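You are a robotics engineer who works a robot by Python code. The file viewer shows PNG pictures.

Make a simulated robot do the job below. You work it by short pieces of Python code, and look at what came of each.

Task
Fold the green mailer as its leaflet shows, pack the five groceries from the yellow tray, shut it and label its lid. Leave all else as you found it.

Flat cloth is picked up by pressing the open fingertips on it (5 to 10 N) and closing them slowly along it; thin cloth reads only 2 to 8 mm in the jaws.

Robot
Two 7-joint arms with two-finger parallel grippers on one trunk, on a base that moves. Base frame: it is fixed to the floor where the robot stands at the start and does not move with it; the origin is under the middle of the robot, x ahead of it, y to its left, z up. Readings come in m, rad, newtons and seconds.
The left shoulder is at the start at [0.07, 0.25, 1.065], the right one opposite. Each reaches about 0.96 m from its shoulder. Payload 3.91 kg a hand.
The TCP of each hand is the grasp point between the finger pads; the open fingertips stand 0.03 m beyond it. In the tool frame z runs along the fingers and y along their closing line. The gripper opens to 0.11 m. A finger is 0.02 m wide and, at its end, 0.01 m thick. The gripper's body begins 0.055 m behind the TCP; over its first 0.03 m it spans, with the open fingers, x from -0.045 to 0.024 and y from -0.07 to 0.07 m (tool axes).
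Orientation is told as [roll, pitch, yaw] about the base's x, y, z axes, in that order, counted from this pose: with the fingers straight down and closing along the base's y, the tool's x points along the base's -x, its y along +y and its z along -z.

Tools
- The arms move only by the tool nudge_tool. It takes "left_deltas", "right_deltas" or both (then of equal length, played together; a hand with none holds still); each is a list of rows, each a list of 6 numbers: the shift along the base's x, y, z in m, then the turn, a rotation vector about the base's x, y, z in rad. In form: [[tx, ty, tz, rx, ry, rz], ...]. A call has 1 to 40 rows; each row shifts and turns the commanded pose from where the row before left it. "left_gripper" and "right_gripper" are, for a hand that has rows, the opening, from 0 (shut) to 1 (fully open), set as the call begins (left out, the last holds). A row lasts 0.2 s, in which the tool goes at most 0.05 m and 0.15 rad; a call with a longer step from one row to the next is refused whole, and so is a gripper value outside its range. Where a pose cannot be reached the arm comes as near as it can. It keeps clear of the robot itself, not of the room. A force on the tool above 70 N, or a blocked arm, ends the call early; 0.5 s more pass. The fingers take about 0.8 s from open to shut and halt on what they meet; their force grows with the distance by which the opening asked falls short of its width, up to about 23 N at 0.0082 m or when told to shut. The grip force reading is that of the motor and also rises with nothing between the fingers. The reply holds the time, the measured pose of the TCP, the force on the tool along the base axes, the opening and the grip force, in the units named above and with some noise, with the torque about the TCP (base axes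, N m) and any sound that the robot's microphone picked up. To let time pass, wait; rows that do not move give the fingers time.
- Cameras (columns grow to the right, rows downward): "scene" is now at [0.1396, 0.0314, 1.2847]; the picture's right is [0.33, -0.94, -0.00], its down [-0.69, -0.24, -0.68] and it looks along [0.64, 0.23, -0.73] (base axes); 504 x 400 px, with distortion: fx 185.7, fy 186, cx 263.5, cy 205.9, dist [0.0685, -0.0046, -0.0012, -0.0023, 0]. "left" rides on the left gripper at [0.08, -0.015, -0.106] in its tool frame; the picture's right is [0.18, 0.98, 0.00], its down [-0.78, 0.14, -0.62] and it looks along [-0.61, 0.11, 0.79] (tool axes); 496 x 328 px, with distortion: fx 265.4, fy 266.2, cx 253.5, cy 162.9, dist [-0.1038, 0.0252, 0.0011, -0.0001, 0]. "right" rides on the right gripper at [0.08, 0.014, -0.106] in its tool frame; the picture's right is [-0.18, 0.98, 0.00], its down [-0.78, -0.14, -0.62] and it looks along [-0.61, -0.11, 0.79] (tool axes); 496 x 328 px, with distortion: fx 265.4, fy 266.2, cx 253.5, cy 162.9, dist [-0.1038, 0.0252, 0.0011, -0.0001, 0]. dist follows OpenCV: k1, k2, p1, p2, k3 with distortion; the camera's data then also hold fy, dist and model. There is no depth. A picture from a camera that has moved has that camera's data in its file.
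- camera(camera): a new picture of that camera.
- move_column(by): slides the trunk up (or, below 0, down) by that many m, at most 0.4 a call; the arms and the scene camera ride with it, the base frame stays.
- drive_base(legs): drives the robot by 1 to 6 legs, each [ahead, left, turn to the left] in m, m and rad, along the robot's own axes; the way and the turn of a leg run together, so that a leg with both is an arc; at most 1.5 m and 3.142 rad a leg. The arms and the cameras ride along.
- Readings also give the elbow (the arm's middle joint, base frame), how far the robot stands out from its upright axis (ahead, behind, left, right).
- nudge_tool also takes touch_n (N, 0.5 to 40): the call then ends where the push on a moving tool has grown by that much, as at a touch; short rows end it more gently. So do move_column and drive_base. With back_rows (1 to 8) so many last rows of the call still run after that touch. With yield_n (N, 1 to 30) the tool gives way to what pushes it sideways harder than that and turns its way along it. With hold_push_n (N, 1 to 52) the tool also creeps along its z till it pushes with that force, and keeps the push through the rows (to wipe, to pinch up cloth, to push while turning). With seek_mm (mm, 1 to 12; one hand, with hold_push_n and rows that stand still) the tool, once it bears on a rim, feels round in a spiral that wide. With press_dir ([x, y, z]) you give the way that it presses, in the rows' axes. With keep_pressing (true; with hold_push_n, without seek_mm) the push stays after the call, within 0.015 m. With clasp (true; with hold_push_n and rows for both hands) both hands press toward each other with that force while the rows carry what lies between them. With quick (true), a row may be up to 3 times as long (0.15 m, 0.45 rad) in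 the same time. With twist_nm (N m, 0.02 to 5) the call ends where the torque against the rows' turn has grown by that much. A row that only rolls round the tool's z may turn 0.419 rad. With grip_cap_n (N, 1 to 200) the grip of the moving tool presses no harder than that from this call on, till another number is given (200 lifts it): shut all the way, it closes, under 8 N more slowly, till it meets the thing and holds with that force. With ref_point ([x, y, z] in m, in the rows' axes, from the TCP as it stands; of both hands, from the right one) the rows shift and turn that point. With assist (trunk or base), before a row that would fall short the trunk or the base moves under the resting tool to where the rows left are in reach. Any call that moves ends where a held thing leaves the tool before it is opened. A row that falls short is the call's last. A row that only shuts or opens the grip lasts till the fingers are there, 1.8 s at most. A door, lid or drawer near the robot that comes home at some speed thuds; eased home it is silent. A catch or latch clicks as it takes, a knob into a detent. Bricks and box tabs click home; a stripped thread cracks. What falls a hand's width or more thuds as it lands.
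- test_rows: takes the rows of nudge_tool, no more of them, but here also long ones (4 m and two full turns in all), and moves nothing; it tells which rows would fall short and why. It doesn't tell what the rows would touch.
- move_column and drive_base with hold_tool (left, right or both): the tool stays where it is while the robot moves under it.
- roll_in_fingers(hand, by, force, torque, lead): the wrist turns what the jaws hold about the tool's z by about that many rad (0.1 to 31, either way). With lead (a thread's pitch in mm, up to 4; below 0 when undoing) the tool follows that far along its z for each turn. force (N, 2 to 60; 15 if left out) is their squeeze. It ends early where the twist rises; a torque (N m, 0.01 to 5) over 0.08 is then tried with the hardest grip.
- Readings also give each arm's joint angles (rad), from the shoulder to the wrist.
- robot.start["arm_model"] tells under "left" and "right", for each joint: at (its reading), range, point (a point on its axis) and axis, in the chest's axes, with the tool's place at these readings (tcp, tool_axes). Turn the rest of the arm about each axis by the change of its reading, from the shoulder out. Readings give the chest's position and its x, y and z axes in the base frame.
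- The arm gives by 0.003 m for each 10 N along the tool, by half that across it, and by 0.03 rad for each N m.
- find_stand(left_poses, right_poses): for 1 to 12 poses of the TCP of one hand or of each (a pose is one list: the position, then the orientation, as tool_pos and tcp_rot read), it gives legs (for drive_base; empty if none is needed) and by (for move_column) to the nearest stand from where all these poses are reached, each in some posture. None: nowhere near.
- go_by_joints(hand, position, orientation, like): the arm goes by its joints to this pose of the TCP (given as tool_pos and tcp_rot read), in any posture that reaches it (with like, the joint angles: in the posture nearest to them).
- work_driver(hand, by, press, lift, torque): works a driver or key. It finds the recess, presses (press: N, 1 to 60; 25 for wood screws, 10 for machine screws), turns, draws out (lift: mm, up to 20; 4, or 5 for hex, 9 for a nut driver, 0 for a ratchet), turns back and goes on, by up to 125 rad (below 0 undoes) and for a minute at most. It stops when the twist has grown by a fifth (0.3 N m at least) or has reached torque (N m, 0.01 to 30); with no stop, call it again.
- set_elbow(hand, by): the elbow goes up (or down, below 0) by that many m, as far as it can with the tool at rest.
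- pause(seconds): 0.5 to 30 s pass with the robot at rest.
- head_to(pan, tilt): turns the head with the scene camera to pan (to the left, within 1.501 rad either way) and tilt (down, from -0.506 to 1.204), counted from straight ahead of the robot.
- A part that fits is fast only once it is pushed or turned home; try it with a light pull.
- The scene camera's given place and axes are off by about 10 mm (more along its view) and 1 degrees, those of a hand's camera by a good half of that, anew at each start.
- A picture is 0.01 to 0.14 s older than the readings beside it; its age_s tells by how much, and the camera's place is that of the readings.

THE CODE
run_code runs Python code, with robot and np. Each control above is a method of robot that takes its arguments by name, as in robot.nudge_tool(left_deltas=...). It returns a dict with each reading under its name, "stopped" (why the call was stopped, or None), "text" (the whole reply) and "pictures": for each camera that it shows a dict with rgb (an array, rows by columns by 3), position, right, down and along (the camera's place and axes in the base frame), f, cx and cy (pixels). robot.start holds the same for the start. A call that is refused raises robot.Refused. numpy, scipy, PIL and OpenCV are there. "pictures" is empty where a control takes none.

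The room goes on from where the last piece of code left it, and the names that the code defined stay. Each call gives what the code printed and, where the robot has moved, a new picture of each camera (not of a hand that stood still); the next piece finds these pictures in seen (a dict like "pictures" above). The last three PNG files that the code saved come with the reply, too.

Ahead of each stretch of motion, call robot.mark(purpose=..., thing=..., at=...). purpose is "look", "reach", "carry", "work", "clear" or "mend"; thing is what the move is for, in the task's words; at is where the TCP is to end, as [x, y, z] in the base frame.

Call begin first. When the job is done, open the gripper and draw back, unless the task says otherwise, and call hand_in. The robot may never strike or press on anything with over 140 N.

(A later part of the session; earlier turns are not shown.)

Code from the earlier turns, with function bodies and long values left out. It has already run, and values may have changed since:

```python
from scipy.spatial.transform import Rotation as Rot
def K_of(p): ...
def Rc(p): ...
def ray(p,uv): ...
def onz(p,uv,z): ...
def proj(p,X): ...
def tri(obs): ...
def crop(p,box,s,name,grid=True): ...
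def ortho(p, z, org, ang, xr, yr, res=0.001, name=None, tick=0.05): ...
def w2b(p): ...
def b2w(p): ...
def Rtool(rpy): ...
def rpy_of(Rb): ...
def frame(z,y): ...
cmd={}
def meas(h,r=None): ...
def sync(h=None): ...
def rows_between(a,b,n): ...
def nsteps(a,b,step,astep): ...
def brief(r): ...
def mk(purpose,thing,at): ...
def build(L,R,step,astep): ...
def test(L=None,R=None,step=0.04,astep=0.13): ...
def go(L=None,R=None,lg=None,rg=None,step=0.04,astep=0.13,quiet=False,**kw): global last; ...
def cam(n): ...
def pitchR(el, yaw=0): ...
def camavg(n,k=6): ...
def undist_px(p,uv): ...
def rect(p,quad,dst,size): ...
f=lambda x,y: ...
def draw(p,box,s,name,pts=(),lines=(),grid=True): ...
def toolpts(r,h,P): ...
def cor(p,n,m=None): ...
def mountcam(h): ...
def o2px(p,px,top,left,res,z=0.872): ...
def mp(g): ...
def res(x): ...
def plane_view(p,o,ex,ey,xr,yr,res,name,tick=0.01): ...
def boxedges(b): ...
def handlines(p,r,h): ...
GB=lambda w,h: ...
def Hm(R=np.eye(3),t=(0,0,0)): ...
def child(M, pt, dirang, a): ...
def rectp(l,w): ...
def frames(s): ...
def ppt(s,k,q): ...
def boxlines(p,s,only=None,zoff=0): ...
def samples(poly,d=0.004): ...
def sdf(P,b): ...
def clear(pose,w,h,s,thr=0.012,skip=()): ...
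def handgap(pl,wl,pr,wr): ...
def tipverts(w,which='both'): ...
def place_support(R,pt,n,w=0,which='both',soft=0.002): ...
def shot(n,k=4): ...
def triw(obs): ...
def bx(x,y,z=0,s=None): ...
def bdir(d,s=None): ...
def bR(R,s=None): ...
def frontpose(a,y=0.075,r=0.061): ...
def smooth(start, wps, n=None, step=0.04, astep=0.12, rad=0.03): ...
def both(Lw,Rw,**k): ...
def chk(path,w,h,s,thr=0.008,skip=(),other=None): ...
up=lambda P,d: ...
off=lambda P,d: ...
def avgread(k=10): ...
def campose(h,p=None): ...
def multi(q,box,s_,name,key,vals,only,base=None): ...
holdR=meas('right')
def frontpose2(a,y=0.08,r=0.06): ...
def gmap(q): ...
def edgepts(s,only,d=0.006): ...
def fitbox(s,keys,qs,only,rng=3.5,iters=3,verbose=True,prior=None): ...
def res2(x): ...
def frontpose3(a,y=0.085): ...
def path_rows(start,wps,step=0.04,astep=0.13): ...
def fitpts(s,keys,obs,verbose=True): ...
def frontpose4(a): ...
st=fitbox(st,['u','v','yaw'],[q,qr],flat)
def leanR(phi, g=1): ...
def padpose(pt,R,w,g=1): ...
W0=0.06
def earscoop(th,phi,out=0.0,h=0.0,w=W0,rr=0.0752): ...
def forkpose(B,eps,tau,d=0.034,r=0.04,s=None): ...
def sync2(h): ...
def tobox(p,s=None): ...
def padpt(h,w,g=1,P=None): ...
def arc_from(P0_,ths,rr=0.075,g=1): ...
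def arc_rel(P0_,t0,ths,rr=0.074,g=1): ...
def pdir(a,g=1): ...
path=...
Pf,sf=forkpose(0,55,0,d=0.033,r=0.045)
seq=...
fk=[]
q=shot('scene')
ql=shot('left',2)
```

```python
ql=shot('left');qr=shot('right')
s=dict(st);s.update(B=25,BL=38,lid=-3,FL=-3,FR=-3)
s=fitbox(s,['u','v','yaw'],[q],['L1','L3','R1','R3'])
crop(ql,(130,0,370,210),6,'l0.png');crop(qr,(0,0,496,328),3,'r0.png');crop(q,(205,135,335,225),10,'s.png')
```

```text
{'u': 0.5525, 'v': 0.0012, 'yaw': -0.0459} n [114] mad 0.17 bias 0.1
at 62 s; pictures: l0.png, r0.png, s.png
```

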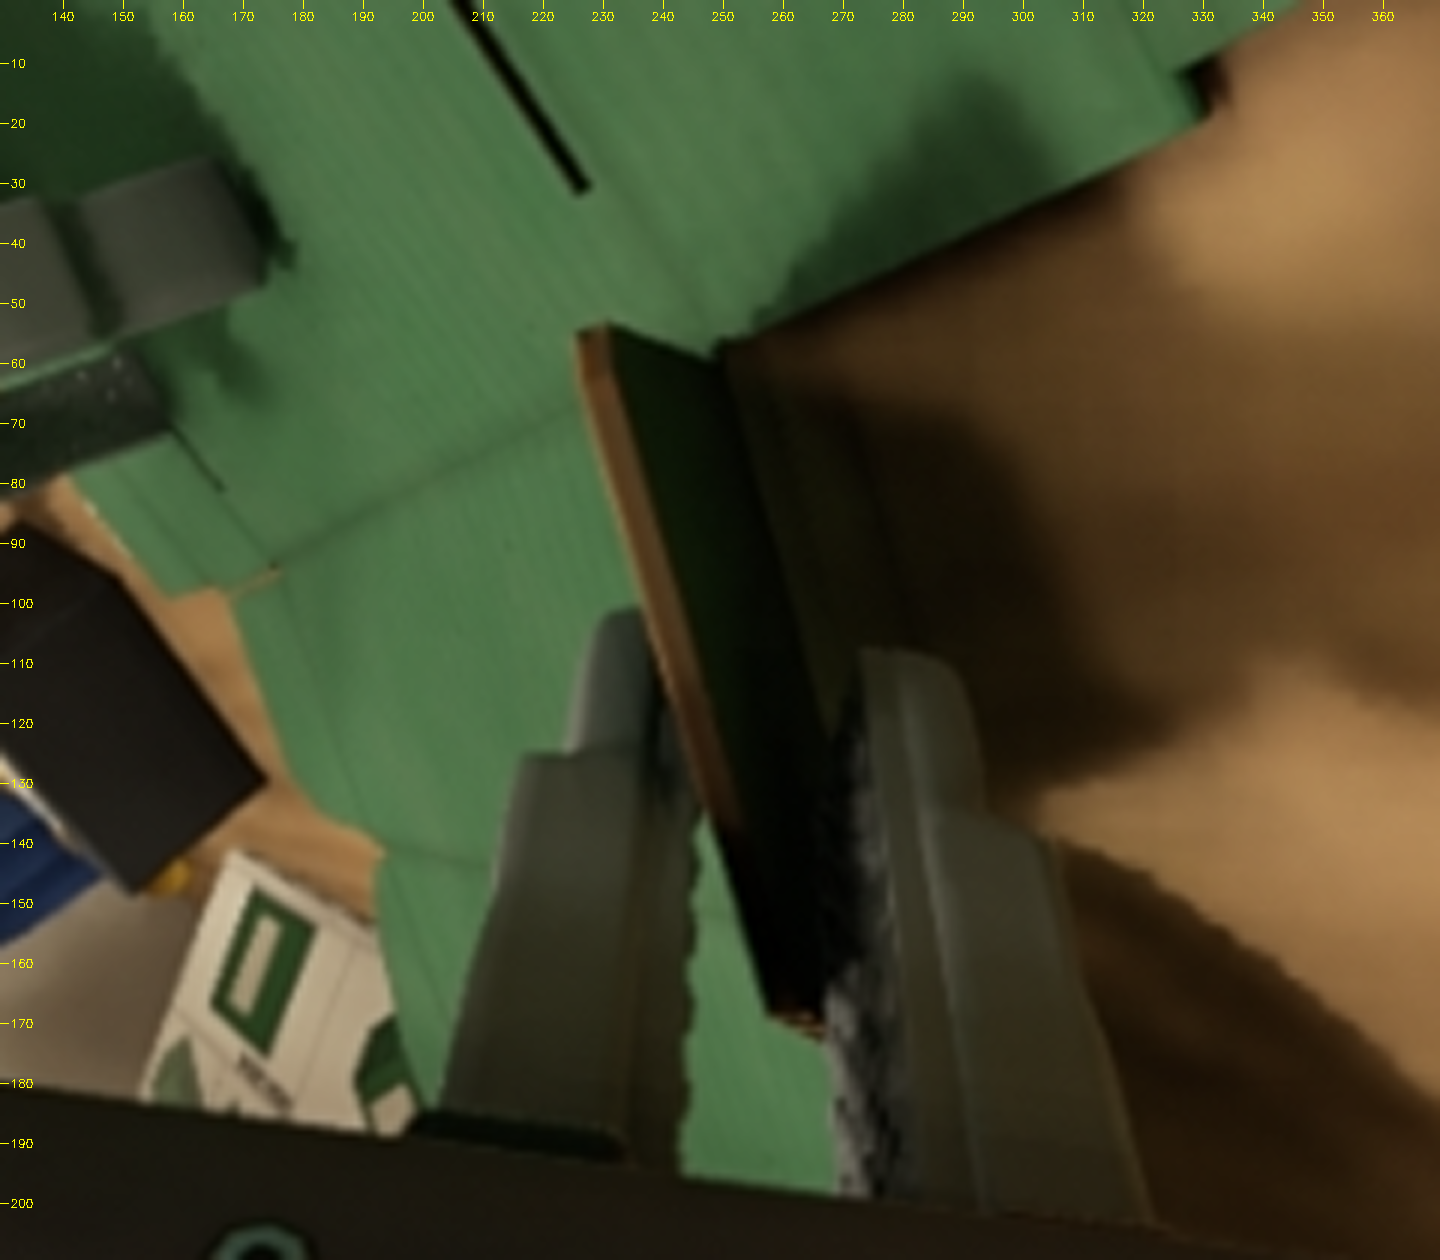

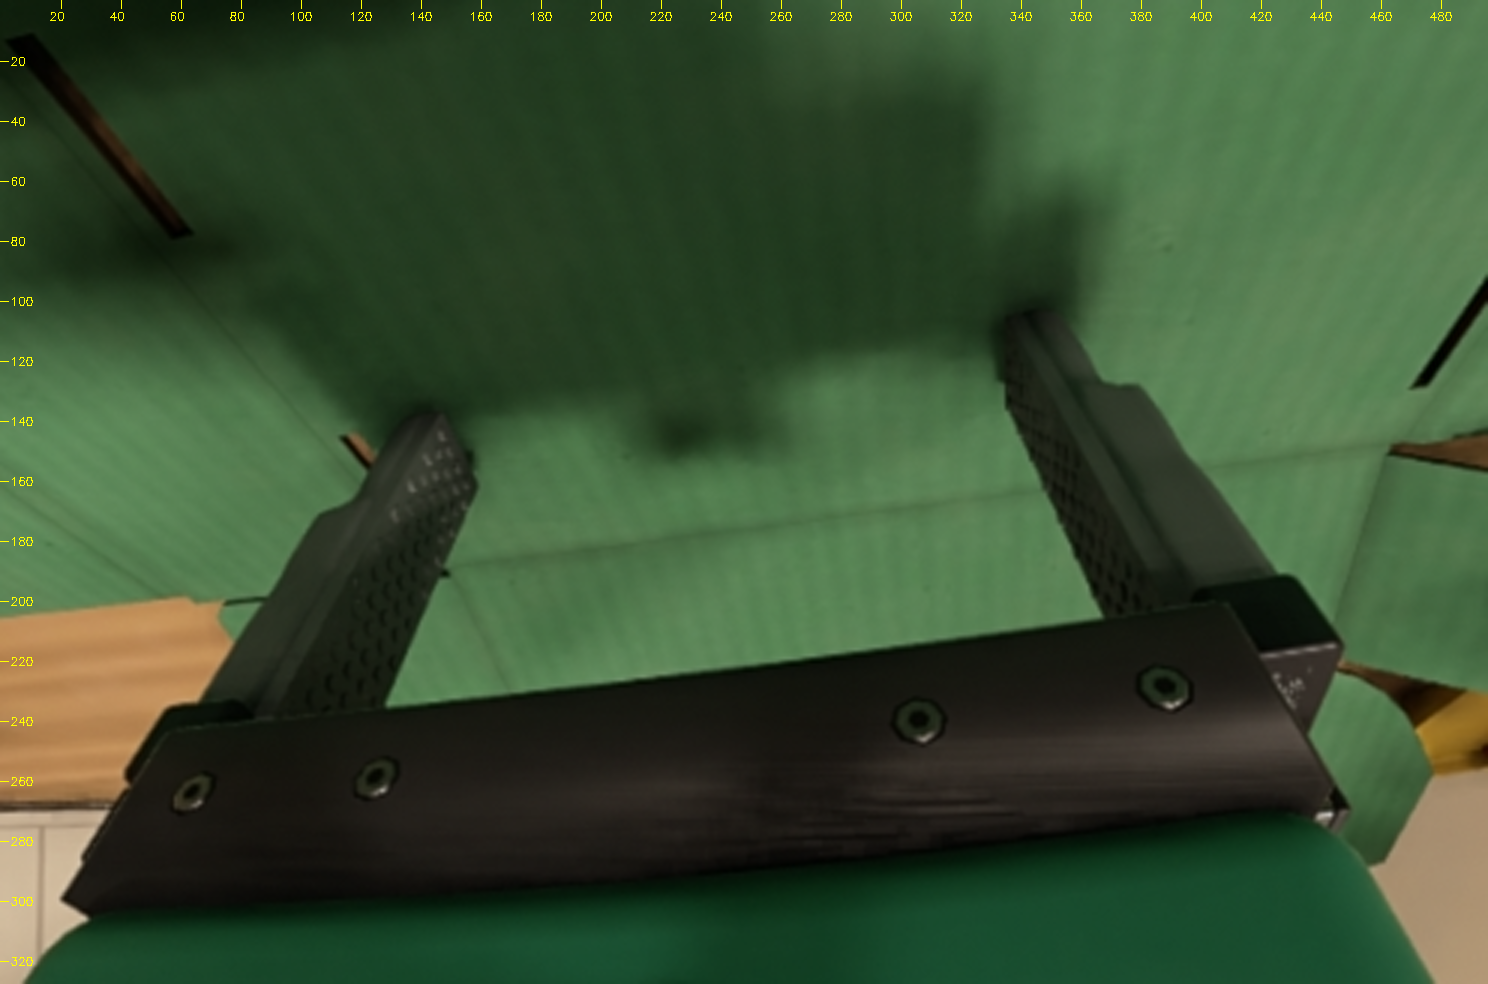

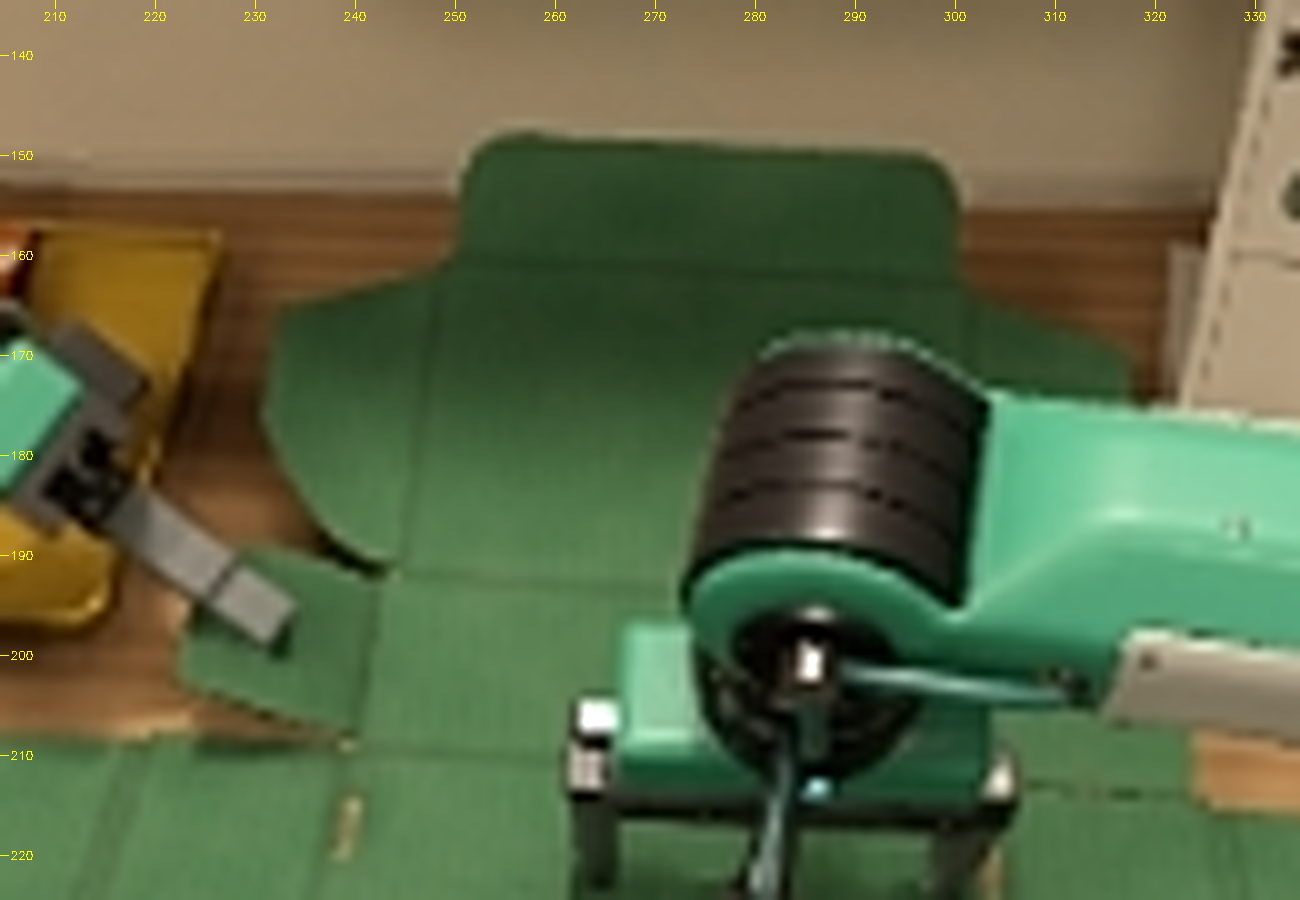

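```python
obs=[(ql,'BL',(.072,-.0035,0),(228.5,54)),(ql,'BL',(.075,-.057,0),(259.5,169)),(q,'BL',(.075,-.005,0),(222.5,202.3)),(q,'BL',(.051,-.0695,0),(229.5,189)),
(q,'B',(.076,.1125,0),(243.5,191.8)),(ql,'B',(.076,-.1125,0),(193.5,141.5)),(q,'lid',(.157,.109,0),(250,160.5)),(q,'lid',(.157,-.109,0),(300.8,162.5)),(q,'T',(.07,0,0),(276,149))]
s=fitpts(s,['B','BL','lid','T'],obs)
Pm=meas('left');M=frames(s)['BL'][0]
print('ear axes in tool',(Pm[1].T@M[:3,:3]).T.round(2))
tip=Pm[0]+0.03*Pm[1][:,2];print('tip in ear frame',(tip-M[:3,3])@M[:3,:3],'finger dir in ear',Pm[1][:,2]@M[:3,:3])
print(cmd['left'][0],Pm[0],np.degrees(Rot.from_matrix(Pm[1]@cmd['left'][1].T).as_rotvec()))
draw(ql,(0,0,496,328),3,'l0.png',lines=boxlines(ql,s));st=s
```

```text
{'B': 22.971, 'BL': 38.2988, 'lid': -5.6764, 'T': 0.2439} [ 1.9 -0.6 -1.4  4.1 -0.2  0.3  1.3 -0.3  1.  -0.4 -0.5  0.6 -0.1 -0.2 -0.2  0.2 -0.1 -0. ]
ear axes in tool [[ 0.3  -0.21 -0.93]
 [ 0.85 -0.39  0.36]
 [-0.44 -0.9   0.06]]
tip in ear frame [ 0.0404 -0.0373  0.0021] finger dir in ear [-0.9299  0.3629  0.0595]
[0.6662 0.1674 0.9206] [0.6681 0.1698 0.9182] [ 0.392  -0.2374  1.3037]
at 62 s; pictures: l0.png
```

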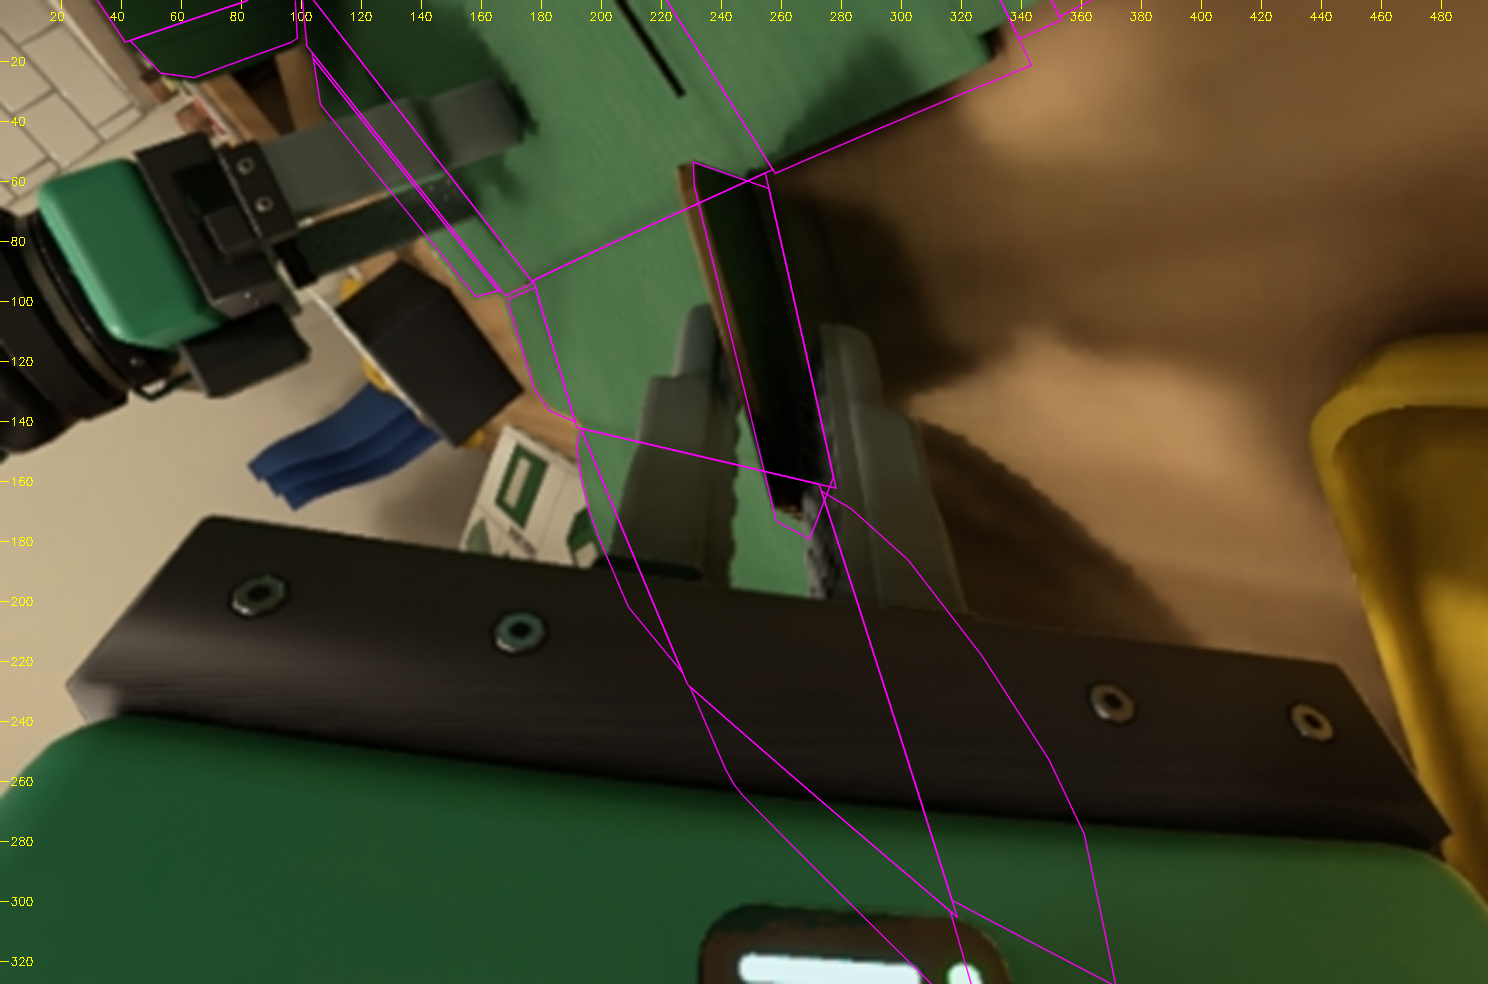

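```python
seq=[(36,30,23,.040,.038),(44,26,21,.040,.038),(52,20,23,.040,.038),(59,14,29,.040,.039),(66,8,35,.039,.040),(73,3,41,.038,.041),(80,0,45,.038,.041)]
fk=[]
for B,e,tau,d,rr in seq:
    P,s=forkpose(B,e,tau,d=d,r=rr);fk.append(P)
    print(B,P[0].round(3),clear(P,0.008,'left',s,skip=['BL']),clear(P,0.008,'left',s,thr=0.03,skip=list(frames(s))))
test(L=fk)
mk('mend','green mailer: fold the back wall up',fk[2][0])
r=go(L=fk[:3],lg=0.006)
q=shot('scene',2);ql=shot('left',2);st.update(B=52,BL=20)
draw(q,(170,110,370,280),6,'s.png',lines=boxlines(q,st));draw(ql,(0,0,496,328),3,'l0.png',lines=boxlines(ql,st))
```

```text
36 [0.661 0.175 0.917] [] ['table/tip+ 26.5']
44 [0.655 0.178 0.916] [] ['table/tip+ 26.2']
52 [0.653 0.181 0.914] [] ['table/tip+ 25.4']
59 [0.655 0.181 0.914] [] ['table/tip+ 26.1']
66 [0.656 0.18  0.916] [] ['table/tip+ 27.5']
73 [0.655 0.178 0.919] [] []
80 [0.651 0.176 0.921] ['DL/bump 10.1'] []
14 rows: every row is in reach
t=63.3 stopped=None
 L p=[0.6529 0.1806 0.9135] z=[-0.02 -0.87 -0.5 ] y=[ 0.75  0.31 -0.58] F=[ 3.9 -2.5 -2.6] T=[0.09 0.1  0.28] w=0.0099 gf=10.2 q=[ 1.18  0.83 -1.36  1.42  2.35 -1.03 -0.66]
 R p=[ 0.5703 -0.0385  0.8948] z=[ 0.26 -0.   -0.97] y=[ 0.  1. -0.] F=[-3.9  1.3 14.2] T=[0.02 0.14 0.42] w=0.1095 gf=0.0 q=[ 1.34  0.43 -1.53  1.83 -2.05  1.52 -1.74]
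  left joints allow a turn about the tool's z of: [2.443, -3.84]
at 63 s; pictures: scene, left, s.png, l0.png
```

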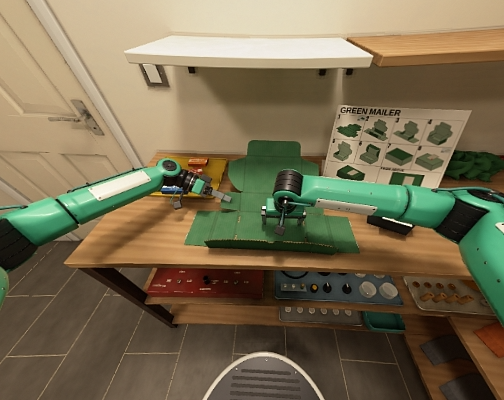

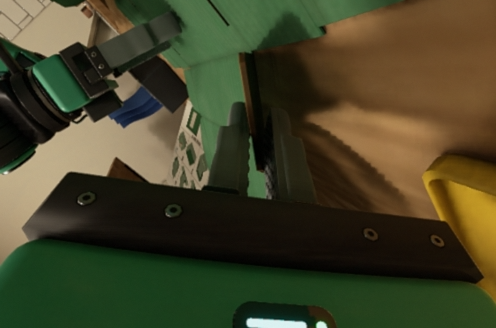

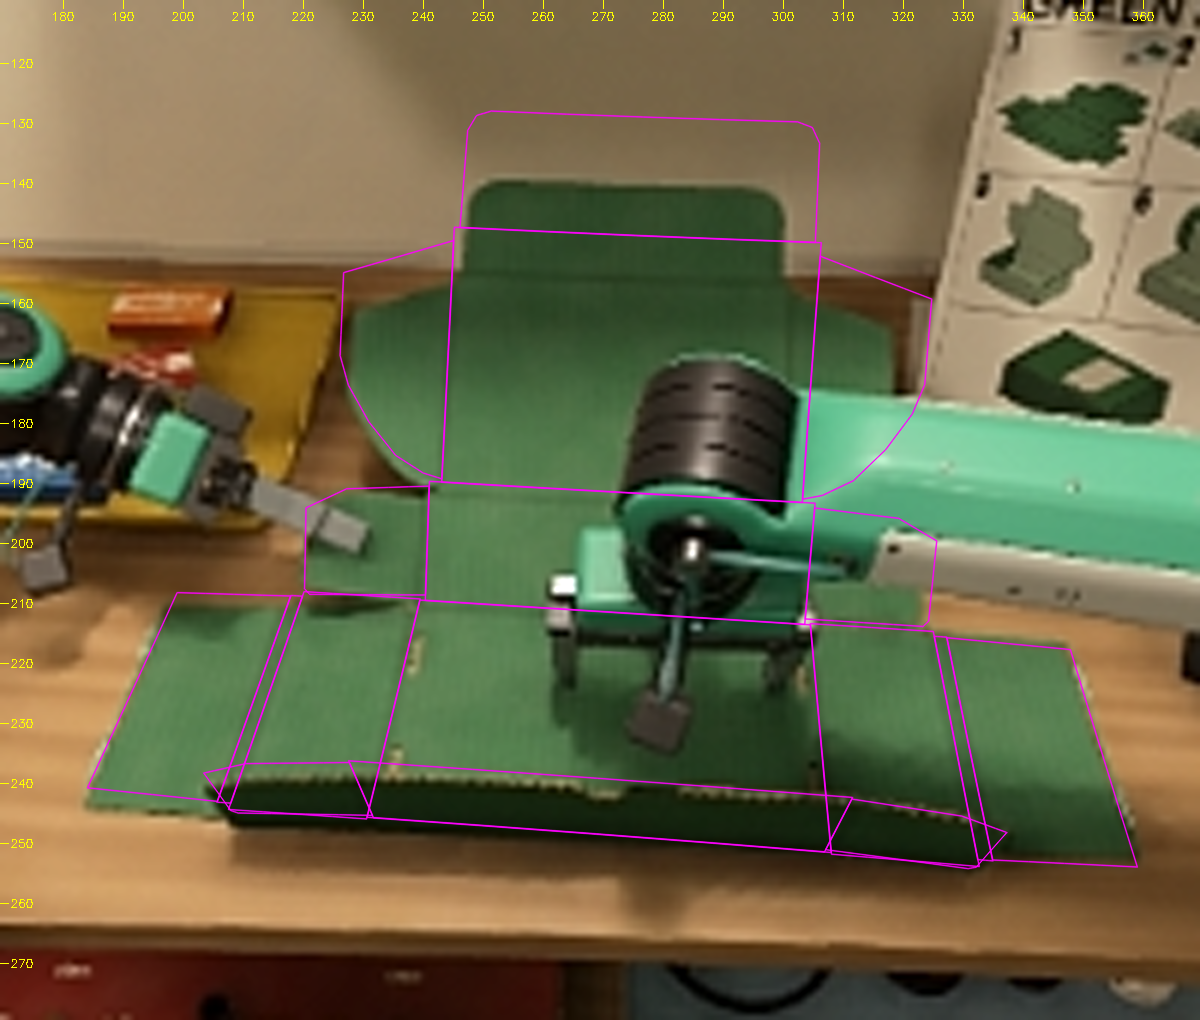

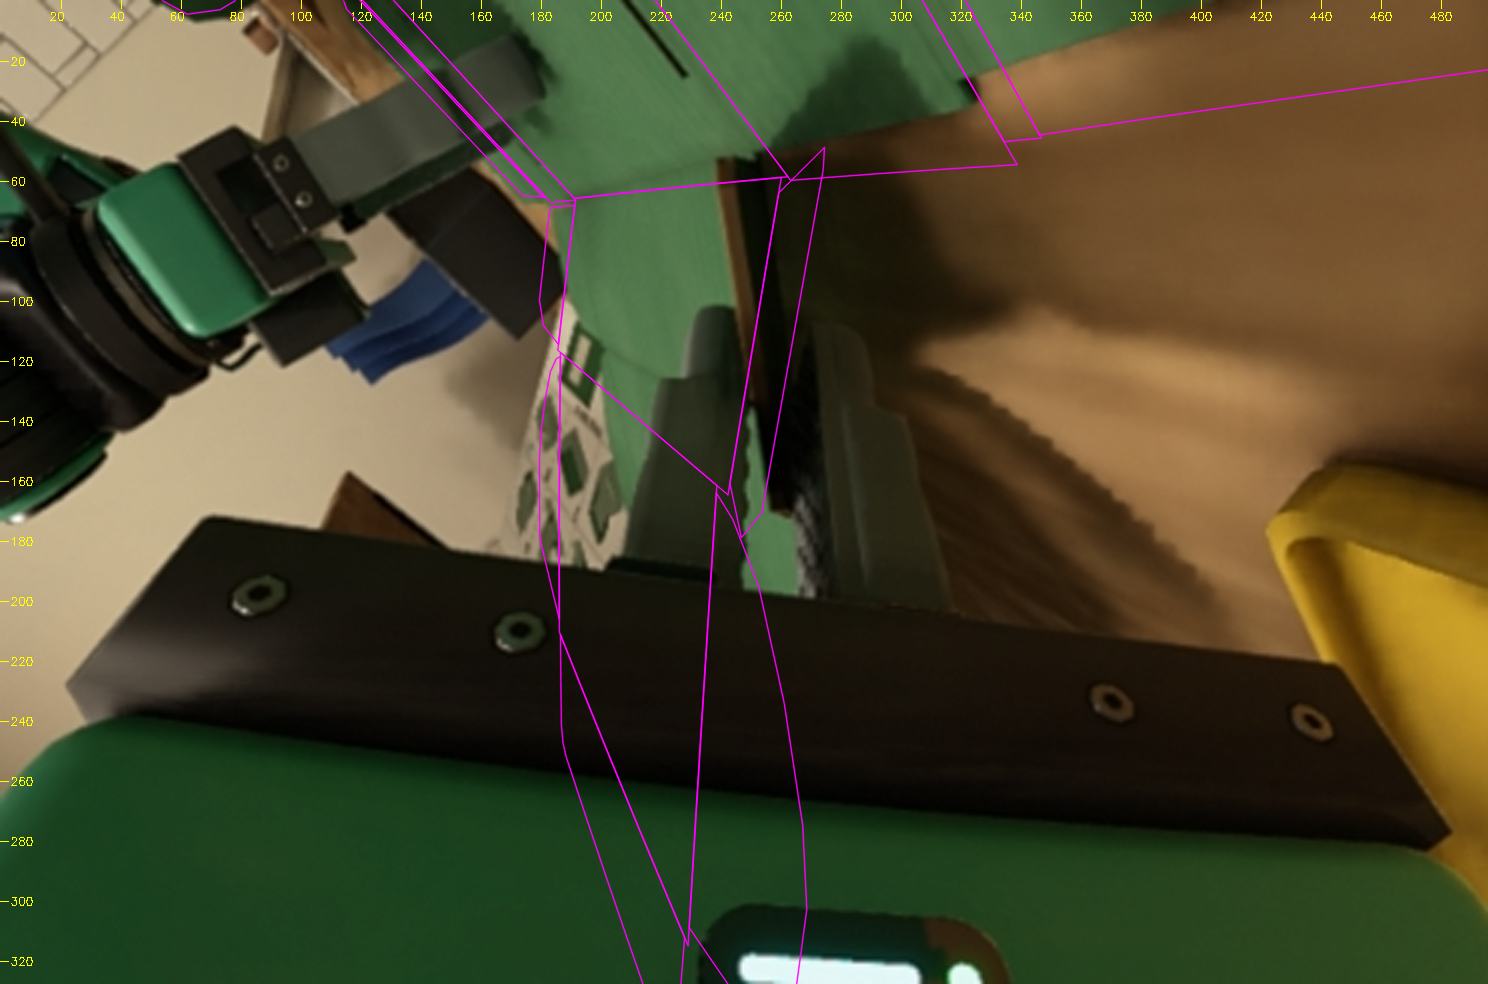

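```python
_frames0=frames
def frames(s):
    Fm=_frames0(s)
    if s.get('roll',0):
        M=Fm['base'][0];D=M@Hm(t=(0,-.1238,0))@Hm(Rot.from_euler('x',s['roll'],degrees=True).as_matrix())@Hm(t=(0,.1238,0))@np.linalg.inv(M)
        Fm={k:((D@m if k[0]!='R' else m),p) for k,(m,p) in Fm.items()}
    return Fm
ql=shot('left');q=shot('scene');qr=shot('right')
s=dict(st);s.update(B=35,BL=26,yaw=-0.01,u=0.549,roll=0.5)
s=fitbox(s,['u','v','yaw'],[q],['L1','L3','R1','R3'],rng=4)
obs=[(ql,'BL',(.072,-.0035,0),(241,53)),(ql,'BL',(.075,-.057,0),(258,169)),(ql,'L1',(.0752,-.081,0),(325,34)),(ql,'base',(.0589,.117,0.001),(228,25)),
(q,'BL',(.051,-.0695,0),(228.5,191.5)),(q,'lid',(.157,.109,0),(246.5,155)),(q,'lid',(.157,-.109,0),(300,156.5)),(q,'T',(.07,0,0),(274,140)),(q,'B',(.076,.1125,0),(242,191))]
s=fitpts(s,['B','BL','lid','roll','L1'],obs)
def earrel(s,k='BL',h='left'):
    Pm=meas(h);M=frames(s)[k][0];tip=Pm[0]+0.03*Pm[1][:,2]
    print('normal in tool',(Pm[1].T@M[:3,2]).round(2),'tip in ear',(tip-M[:3,3])@M[:3,:3],'dir',Pm[1][:,2]@M[:3,:3])
earrel(s)
draw(ql,(0,0,496,328),3,'l0.png',lines=boxlines(ql,s));draw(q,(170,110,370,280),6,'s.png',lines=boxlines(q,s));draw(qr,(0,0,496,328),3,'r0.png',lines=boxlines(qr,s))
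```

```text
{'u': 0.5477, 'v': 0.0004, 'yaw': -0.0138} n [114] mad 0.18 bias -0.15
{'B': 33.1336, 'BL': 26.816, 'lid': -3.1478, 'roll': 0.0681, 'L1': 1.0207} [ 0.  -1.6  0.1  3.5  0.5  0.5  1.4 -1.3 -0.7 -0.2 -0.  -0.1  0.4 -0.  -0.1  0.1  0.9  0.8]
normal in tool [-0.33 -0.94  0.02] tip in ear [ 0.0404 -0.0395  0.0015] dir [-0.9588  0.2832  0.0238]
at 63 s; pictures: l0.png, s.png, r0.png
```

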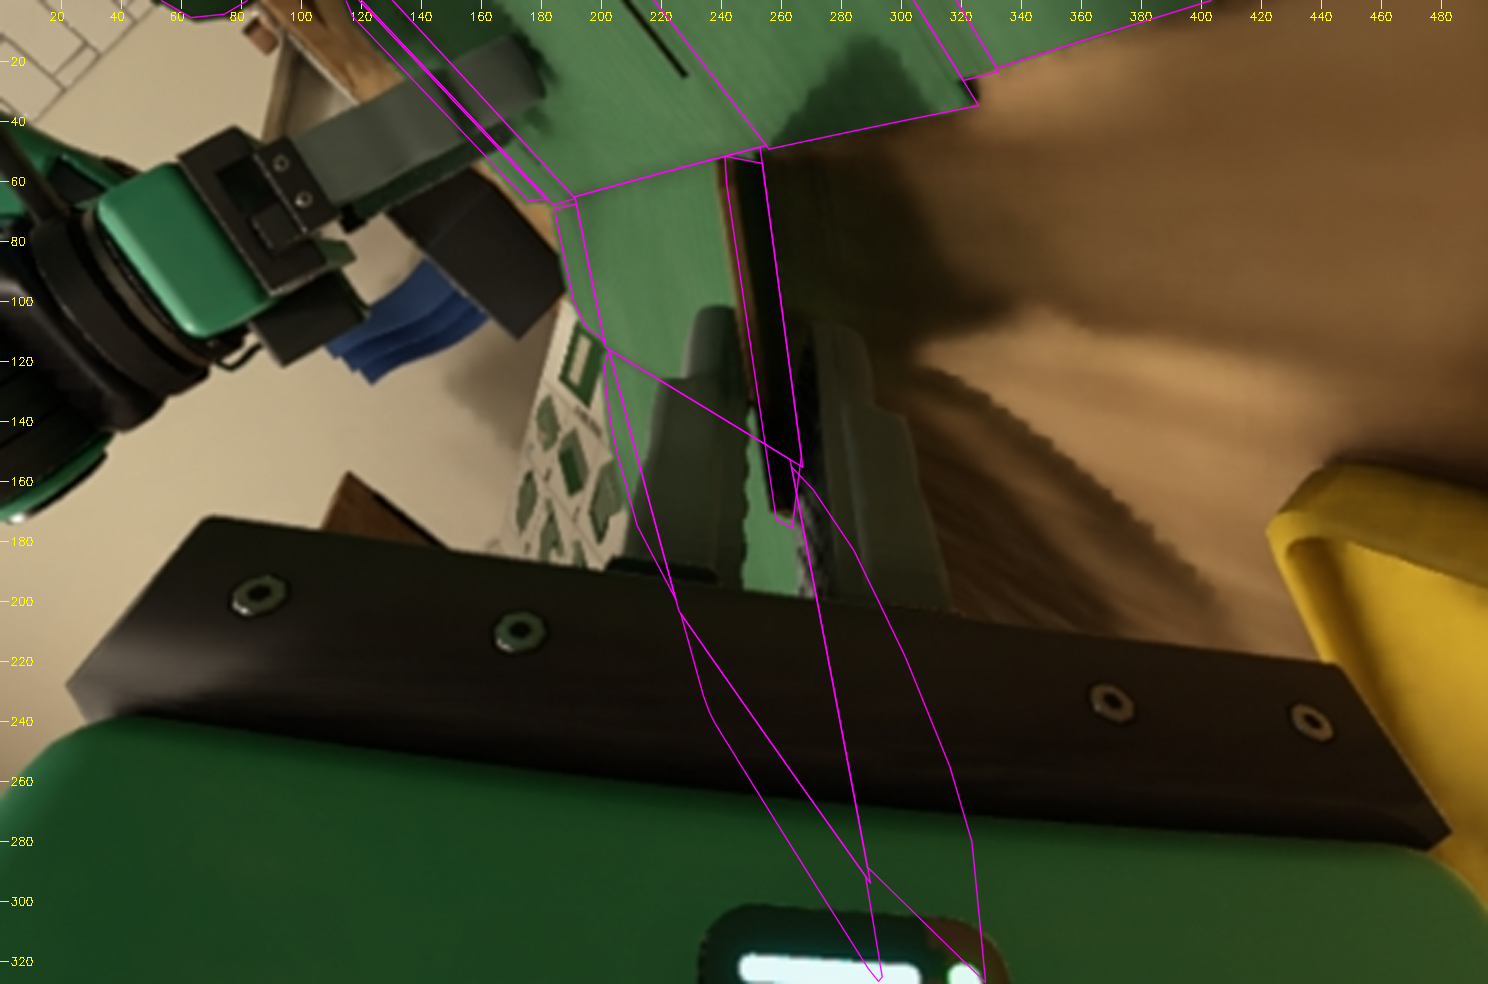

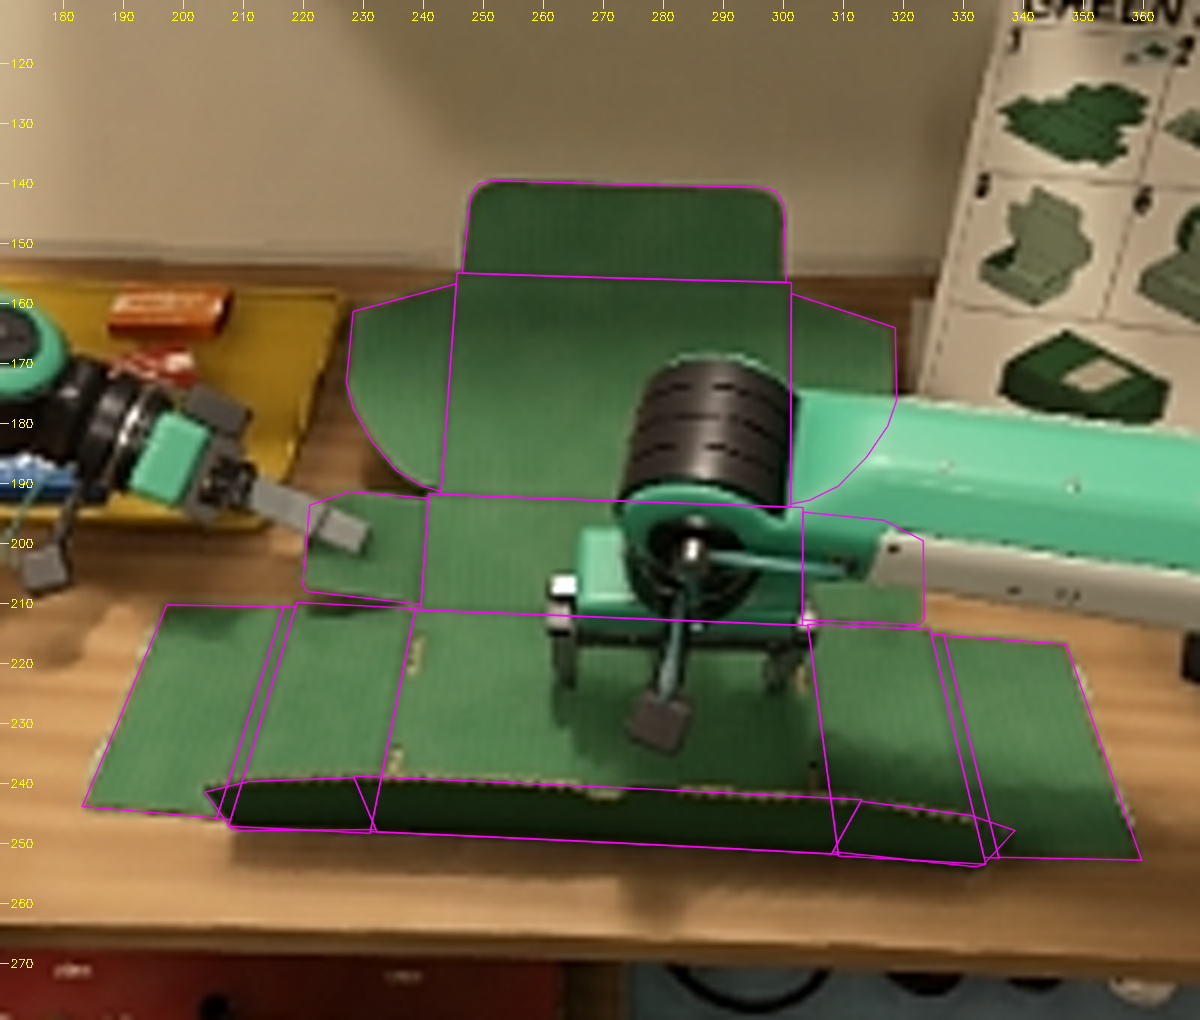

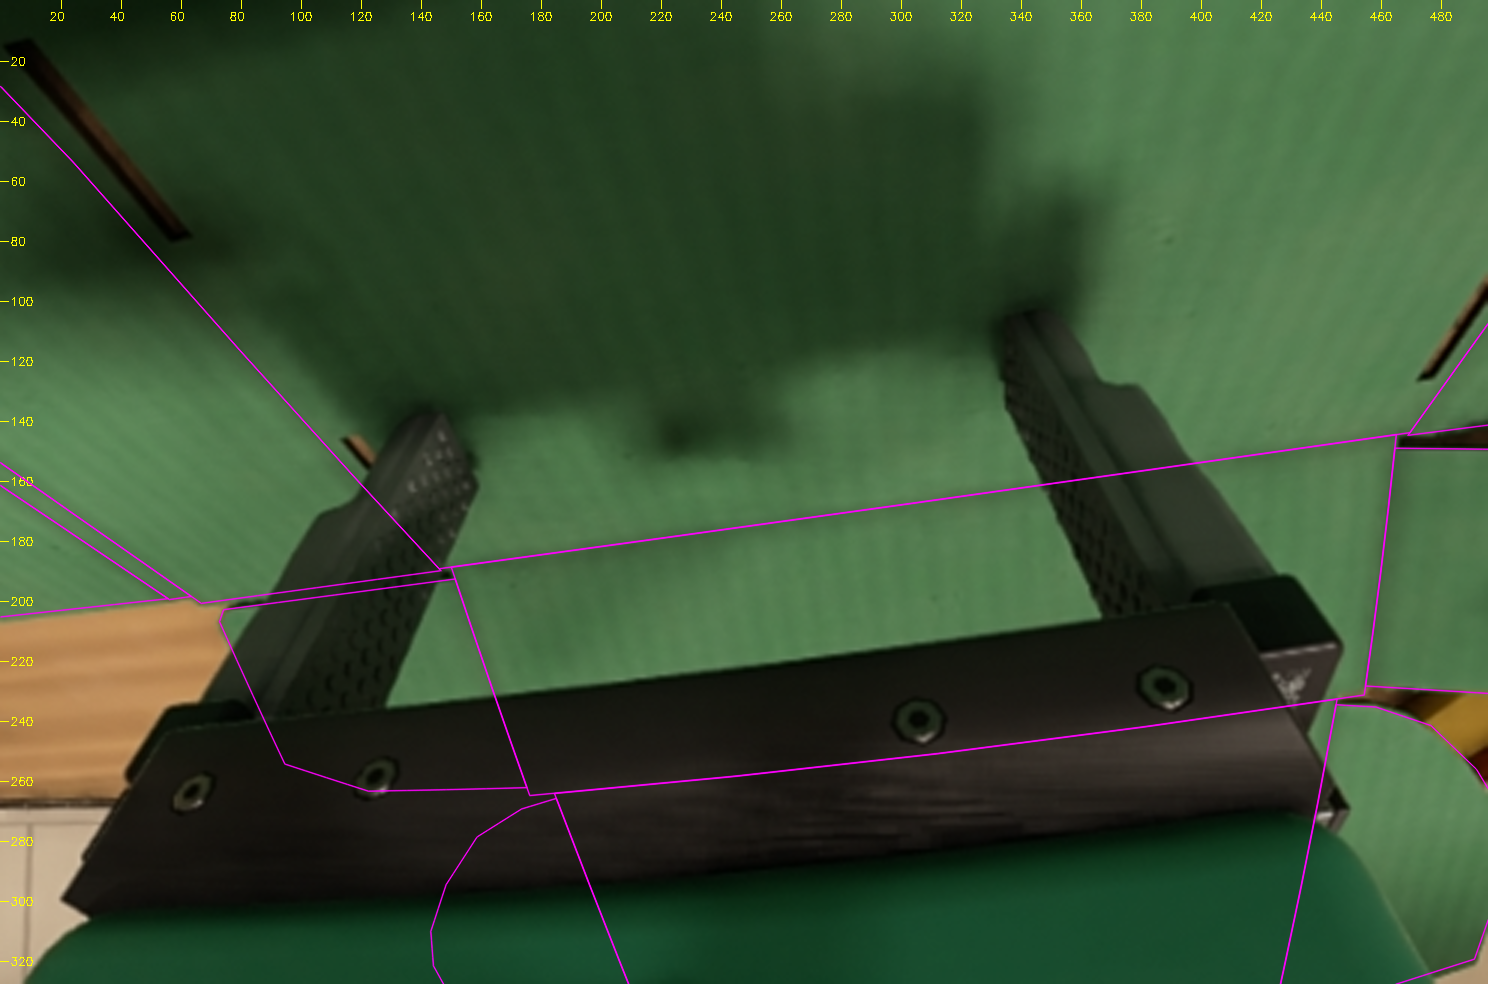

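```python
st=s;st['roll']=0;st['L1']=0
def forkc(B,e,tau,c=(0.057,0.0446),back=0.018):
    t=np.radians(tau);return forkpose(B,e,tau,d=c[0]-back*np.cos(t),r=c[1]-back*np.sin(t))
fk=[]
for B,e,tau in [(44,24,17),(50,22,18),(54,19,24),(58,15,31),(63,11,38),(69,7,45),(77,3,51),(88,0,53),(98,0,53),(110,-2,53),(124,-5,53),(138,-6,53)]:
    P,s=forkc(B,e,tau);fk.append(P)
    print(B,P[0].round(3),clear(P,0.003,'left',s,skip=['BL']),clear(P,0.003,'left',s,thr=0.03,skip=list(frames(s))))
test(L=fk)
mk('work','green mailer: fold the back wall up',fk[1][0])
r=go(L=fk[:2]+[(fk[1][0],None,1)],lg=0.0)
q=shot('scene',2);ql=shot('left',2);st.update(B=50,BL=22)
draw(q,(170,110,370,280),6,'s.png',lines=boxlines(q,st));draw(ql,(0,0,496,328),3,'l0.png',lines=boxlines(ql,st))
```

```text
44 [0.645 0.182 0.914] [] ['table/tip+ 27.3']
50 [0.642 0.183 0.914] [] ['table/tip+ 27.7']
54 [0.641 0.184 0.913] [] ['table/tip+ 26.5']
58 [0.642 0.184 0.912] [] ['table/tip+ 24.8']
63 [0.643 0.185 0.912] [] ['table/tip+ 23.5']
69 [0.642 0.184 0.913] [] ['table/tip+ 22.8']
77 [0.639 0.184 0.914] ['DL/bump 11.6'] ['table/tip+ 23.2']
88 [0.632 0.184 0.914] ['DL/bump 8.9'] ['table/tip+ 25.1']
98 [0.623 0.184 0.914] ['DL/bump 8.9'] ['table/tip- 23.7']
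110 [0.614 0.184 0.912] ['DL/bump 8.9'] ['table/tip- 20.9']
124 [0.605 0.184 0.908] ['DL/bump 8.9'] ['table/tip- 17.9']
138 [0.594 0.184 0.901] ['L1/tip- 11.1', 'DL/bump 8.9'] ['table/tip- 13.6']
21 rows: every row is in reach
t=64.2 stopped=None
 L p=[0.6419 0.1823 0.9152] z=[ 0.07 -0.89 -0.46] y=[ 0.71  0.37 -0.6 ] F=[ 4.9 -2.7  2.3] T=[-0.13  0.11  0.2 ] w=0.0038 gf=9.3 q=[ 1.15  0.89 -1.36  1.52  2.38 -0.89 -0.61]
 R p=[ 0.5702 -0.0385  0.8948] z=[ 0.26 -0.   -0.96] y=[0. 1. 0.] F=[-3.   2.  14.4] T=[-0.03  0.12  0.33] w=0.1095 gf=0.0 q=[ 1.35  0.43 -1.53  1.83 -2.05  1.52 -1.74]
  left joints allow a turn about the tool's z of: [2.618, -3.84]
at 64 s; pictures: scene, left, s.png, l0.png
```

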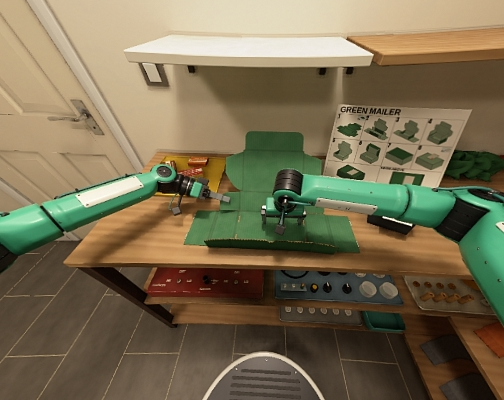

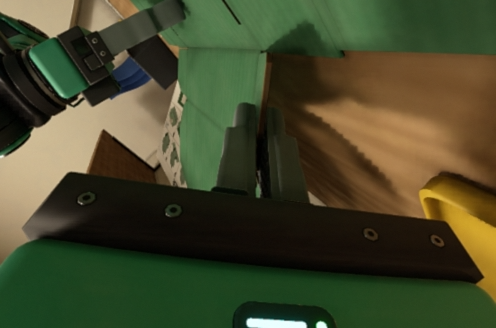

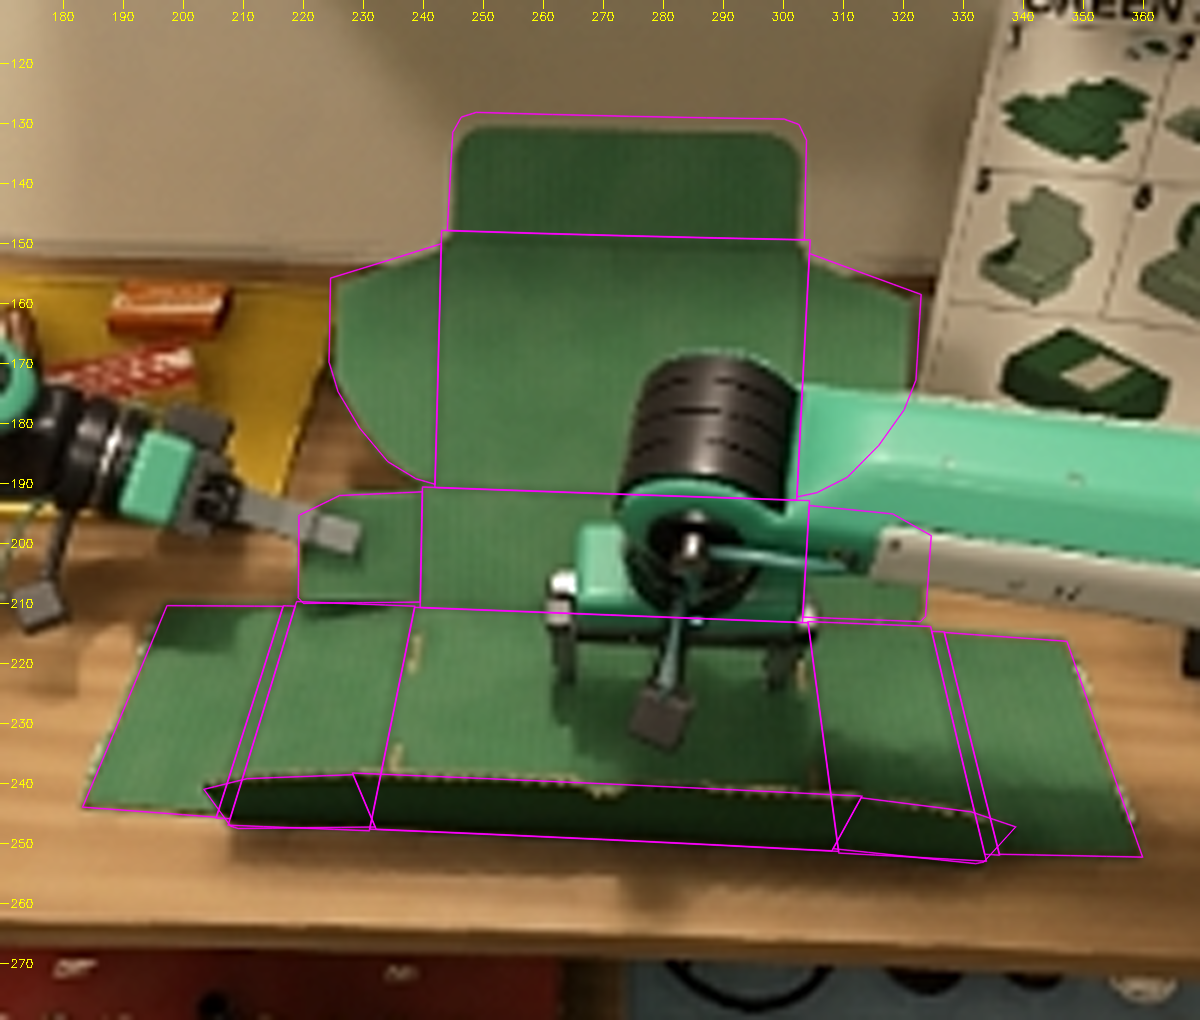

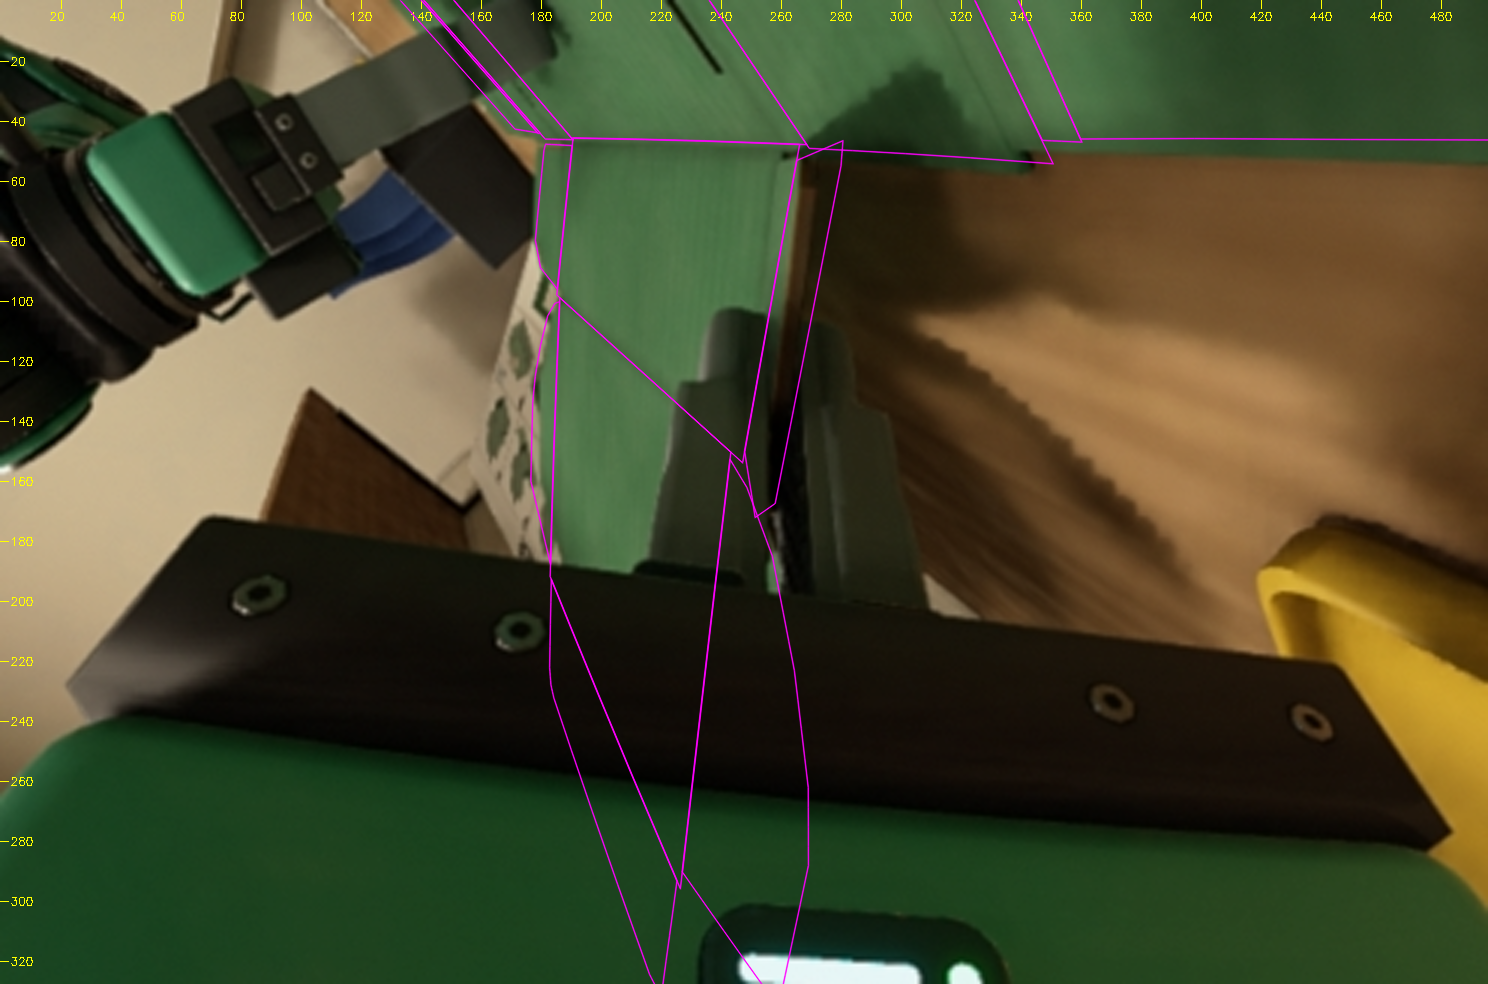

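```python
mk('work','green mailer: fold the back wall up',fk[7][0])
r=go(L=fk[2:8])
q=shot('scene',2);ql=shot('left',2);st.update(B=88,BL=0,lid=0)
draw(q,(170,70,370,280),5,'s.png',lines=boxlines(q,st));draw(ql,(0,0,496,328),3,'l0.png',lines=boxlines(ql,st))
```

```text
t=66.5 stopped=None
 L p=[0.6314 0.1846 0.9144] z=[-0.04 -0.61 -0.79] y=[ 1.   -0.01 -0.04] F=[ 3.1  2.7 -2.4] T=[-0.48  0.09  0.24] w=0.0025 gf=23.3 q=[ 1.32  0.83 -1.46  1.56  1.96 -1.11 -0.99]
 R p=[ 0.5694 -0.0386  0.895 ] z=[ 0.26 -0.   -0.96] y=[0.01 1.   0.  ] F=[-2.  -1.1 15.8] T=[0.   0.12 0.02] w=0.1095 gf=0.1 q=[ 1.35  0.43 -1.53  1.83 -2.05  1.52 -1.73]
  left joints allow a turn about the tool's z of: [1.92, -4.538]
at 67 s; pictures: scene, left, s.png, l0.png
```

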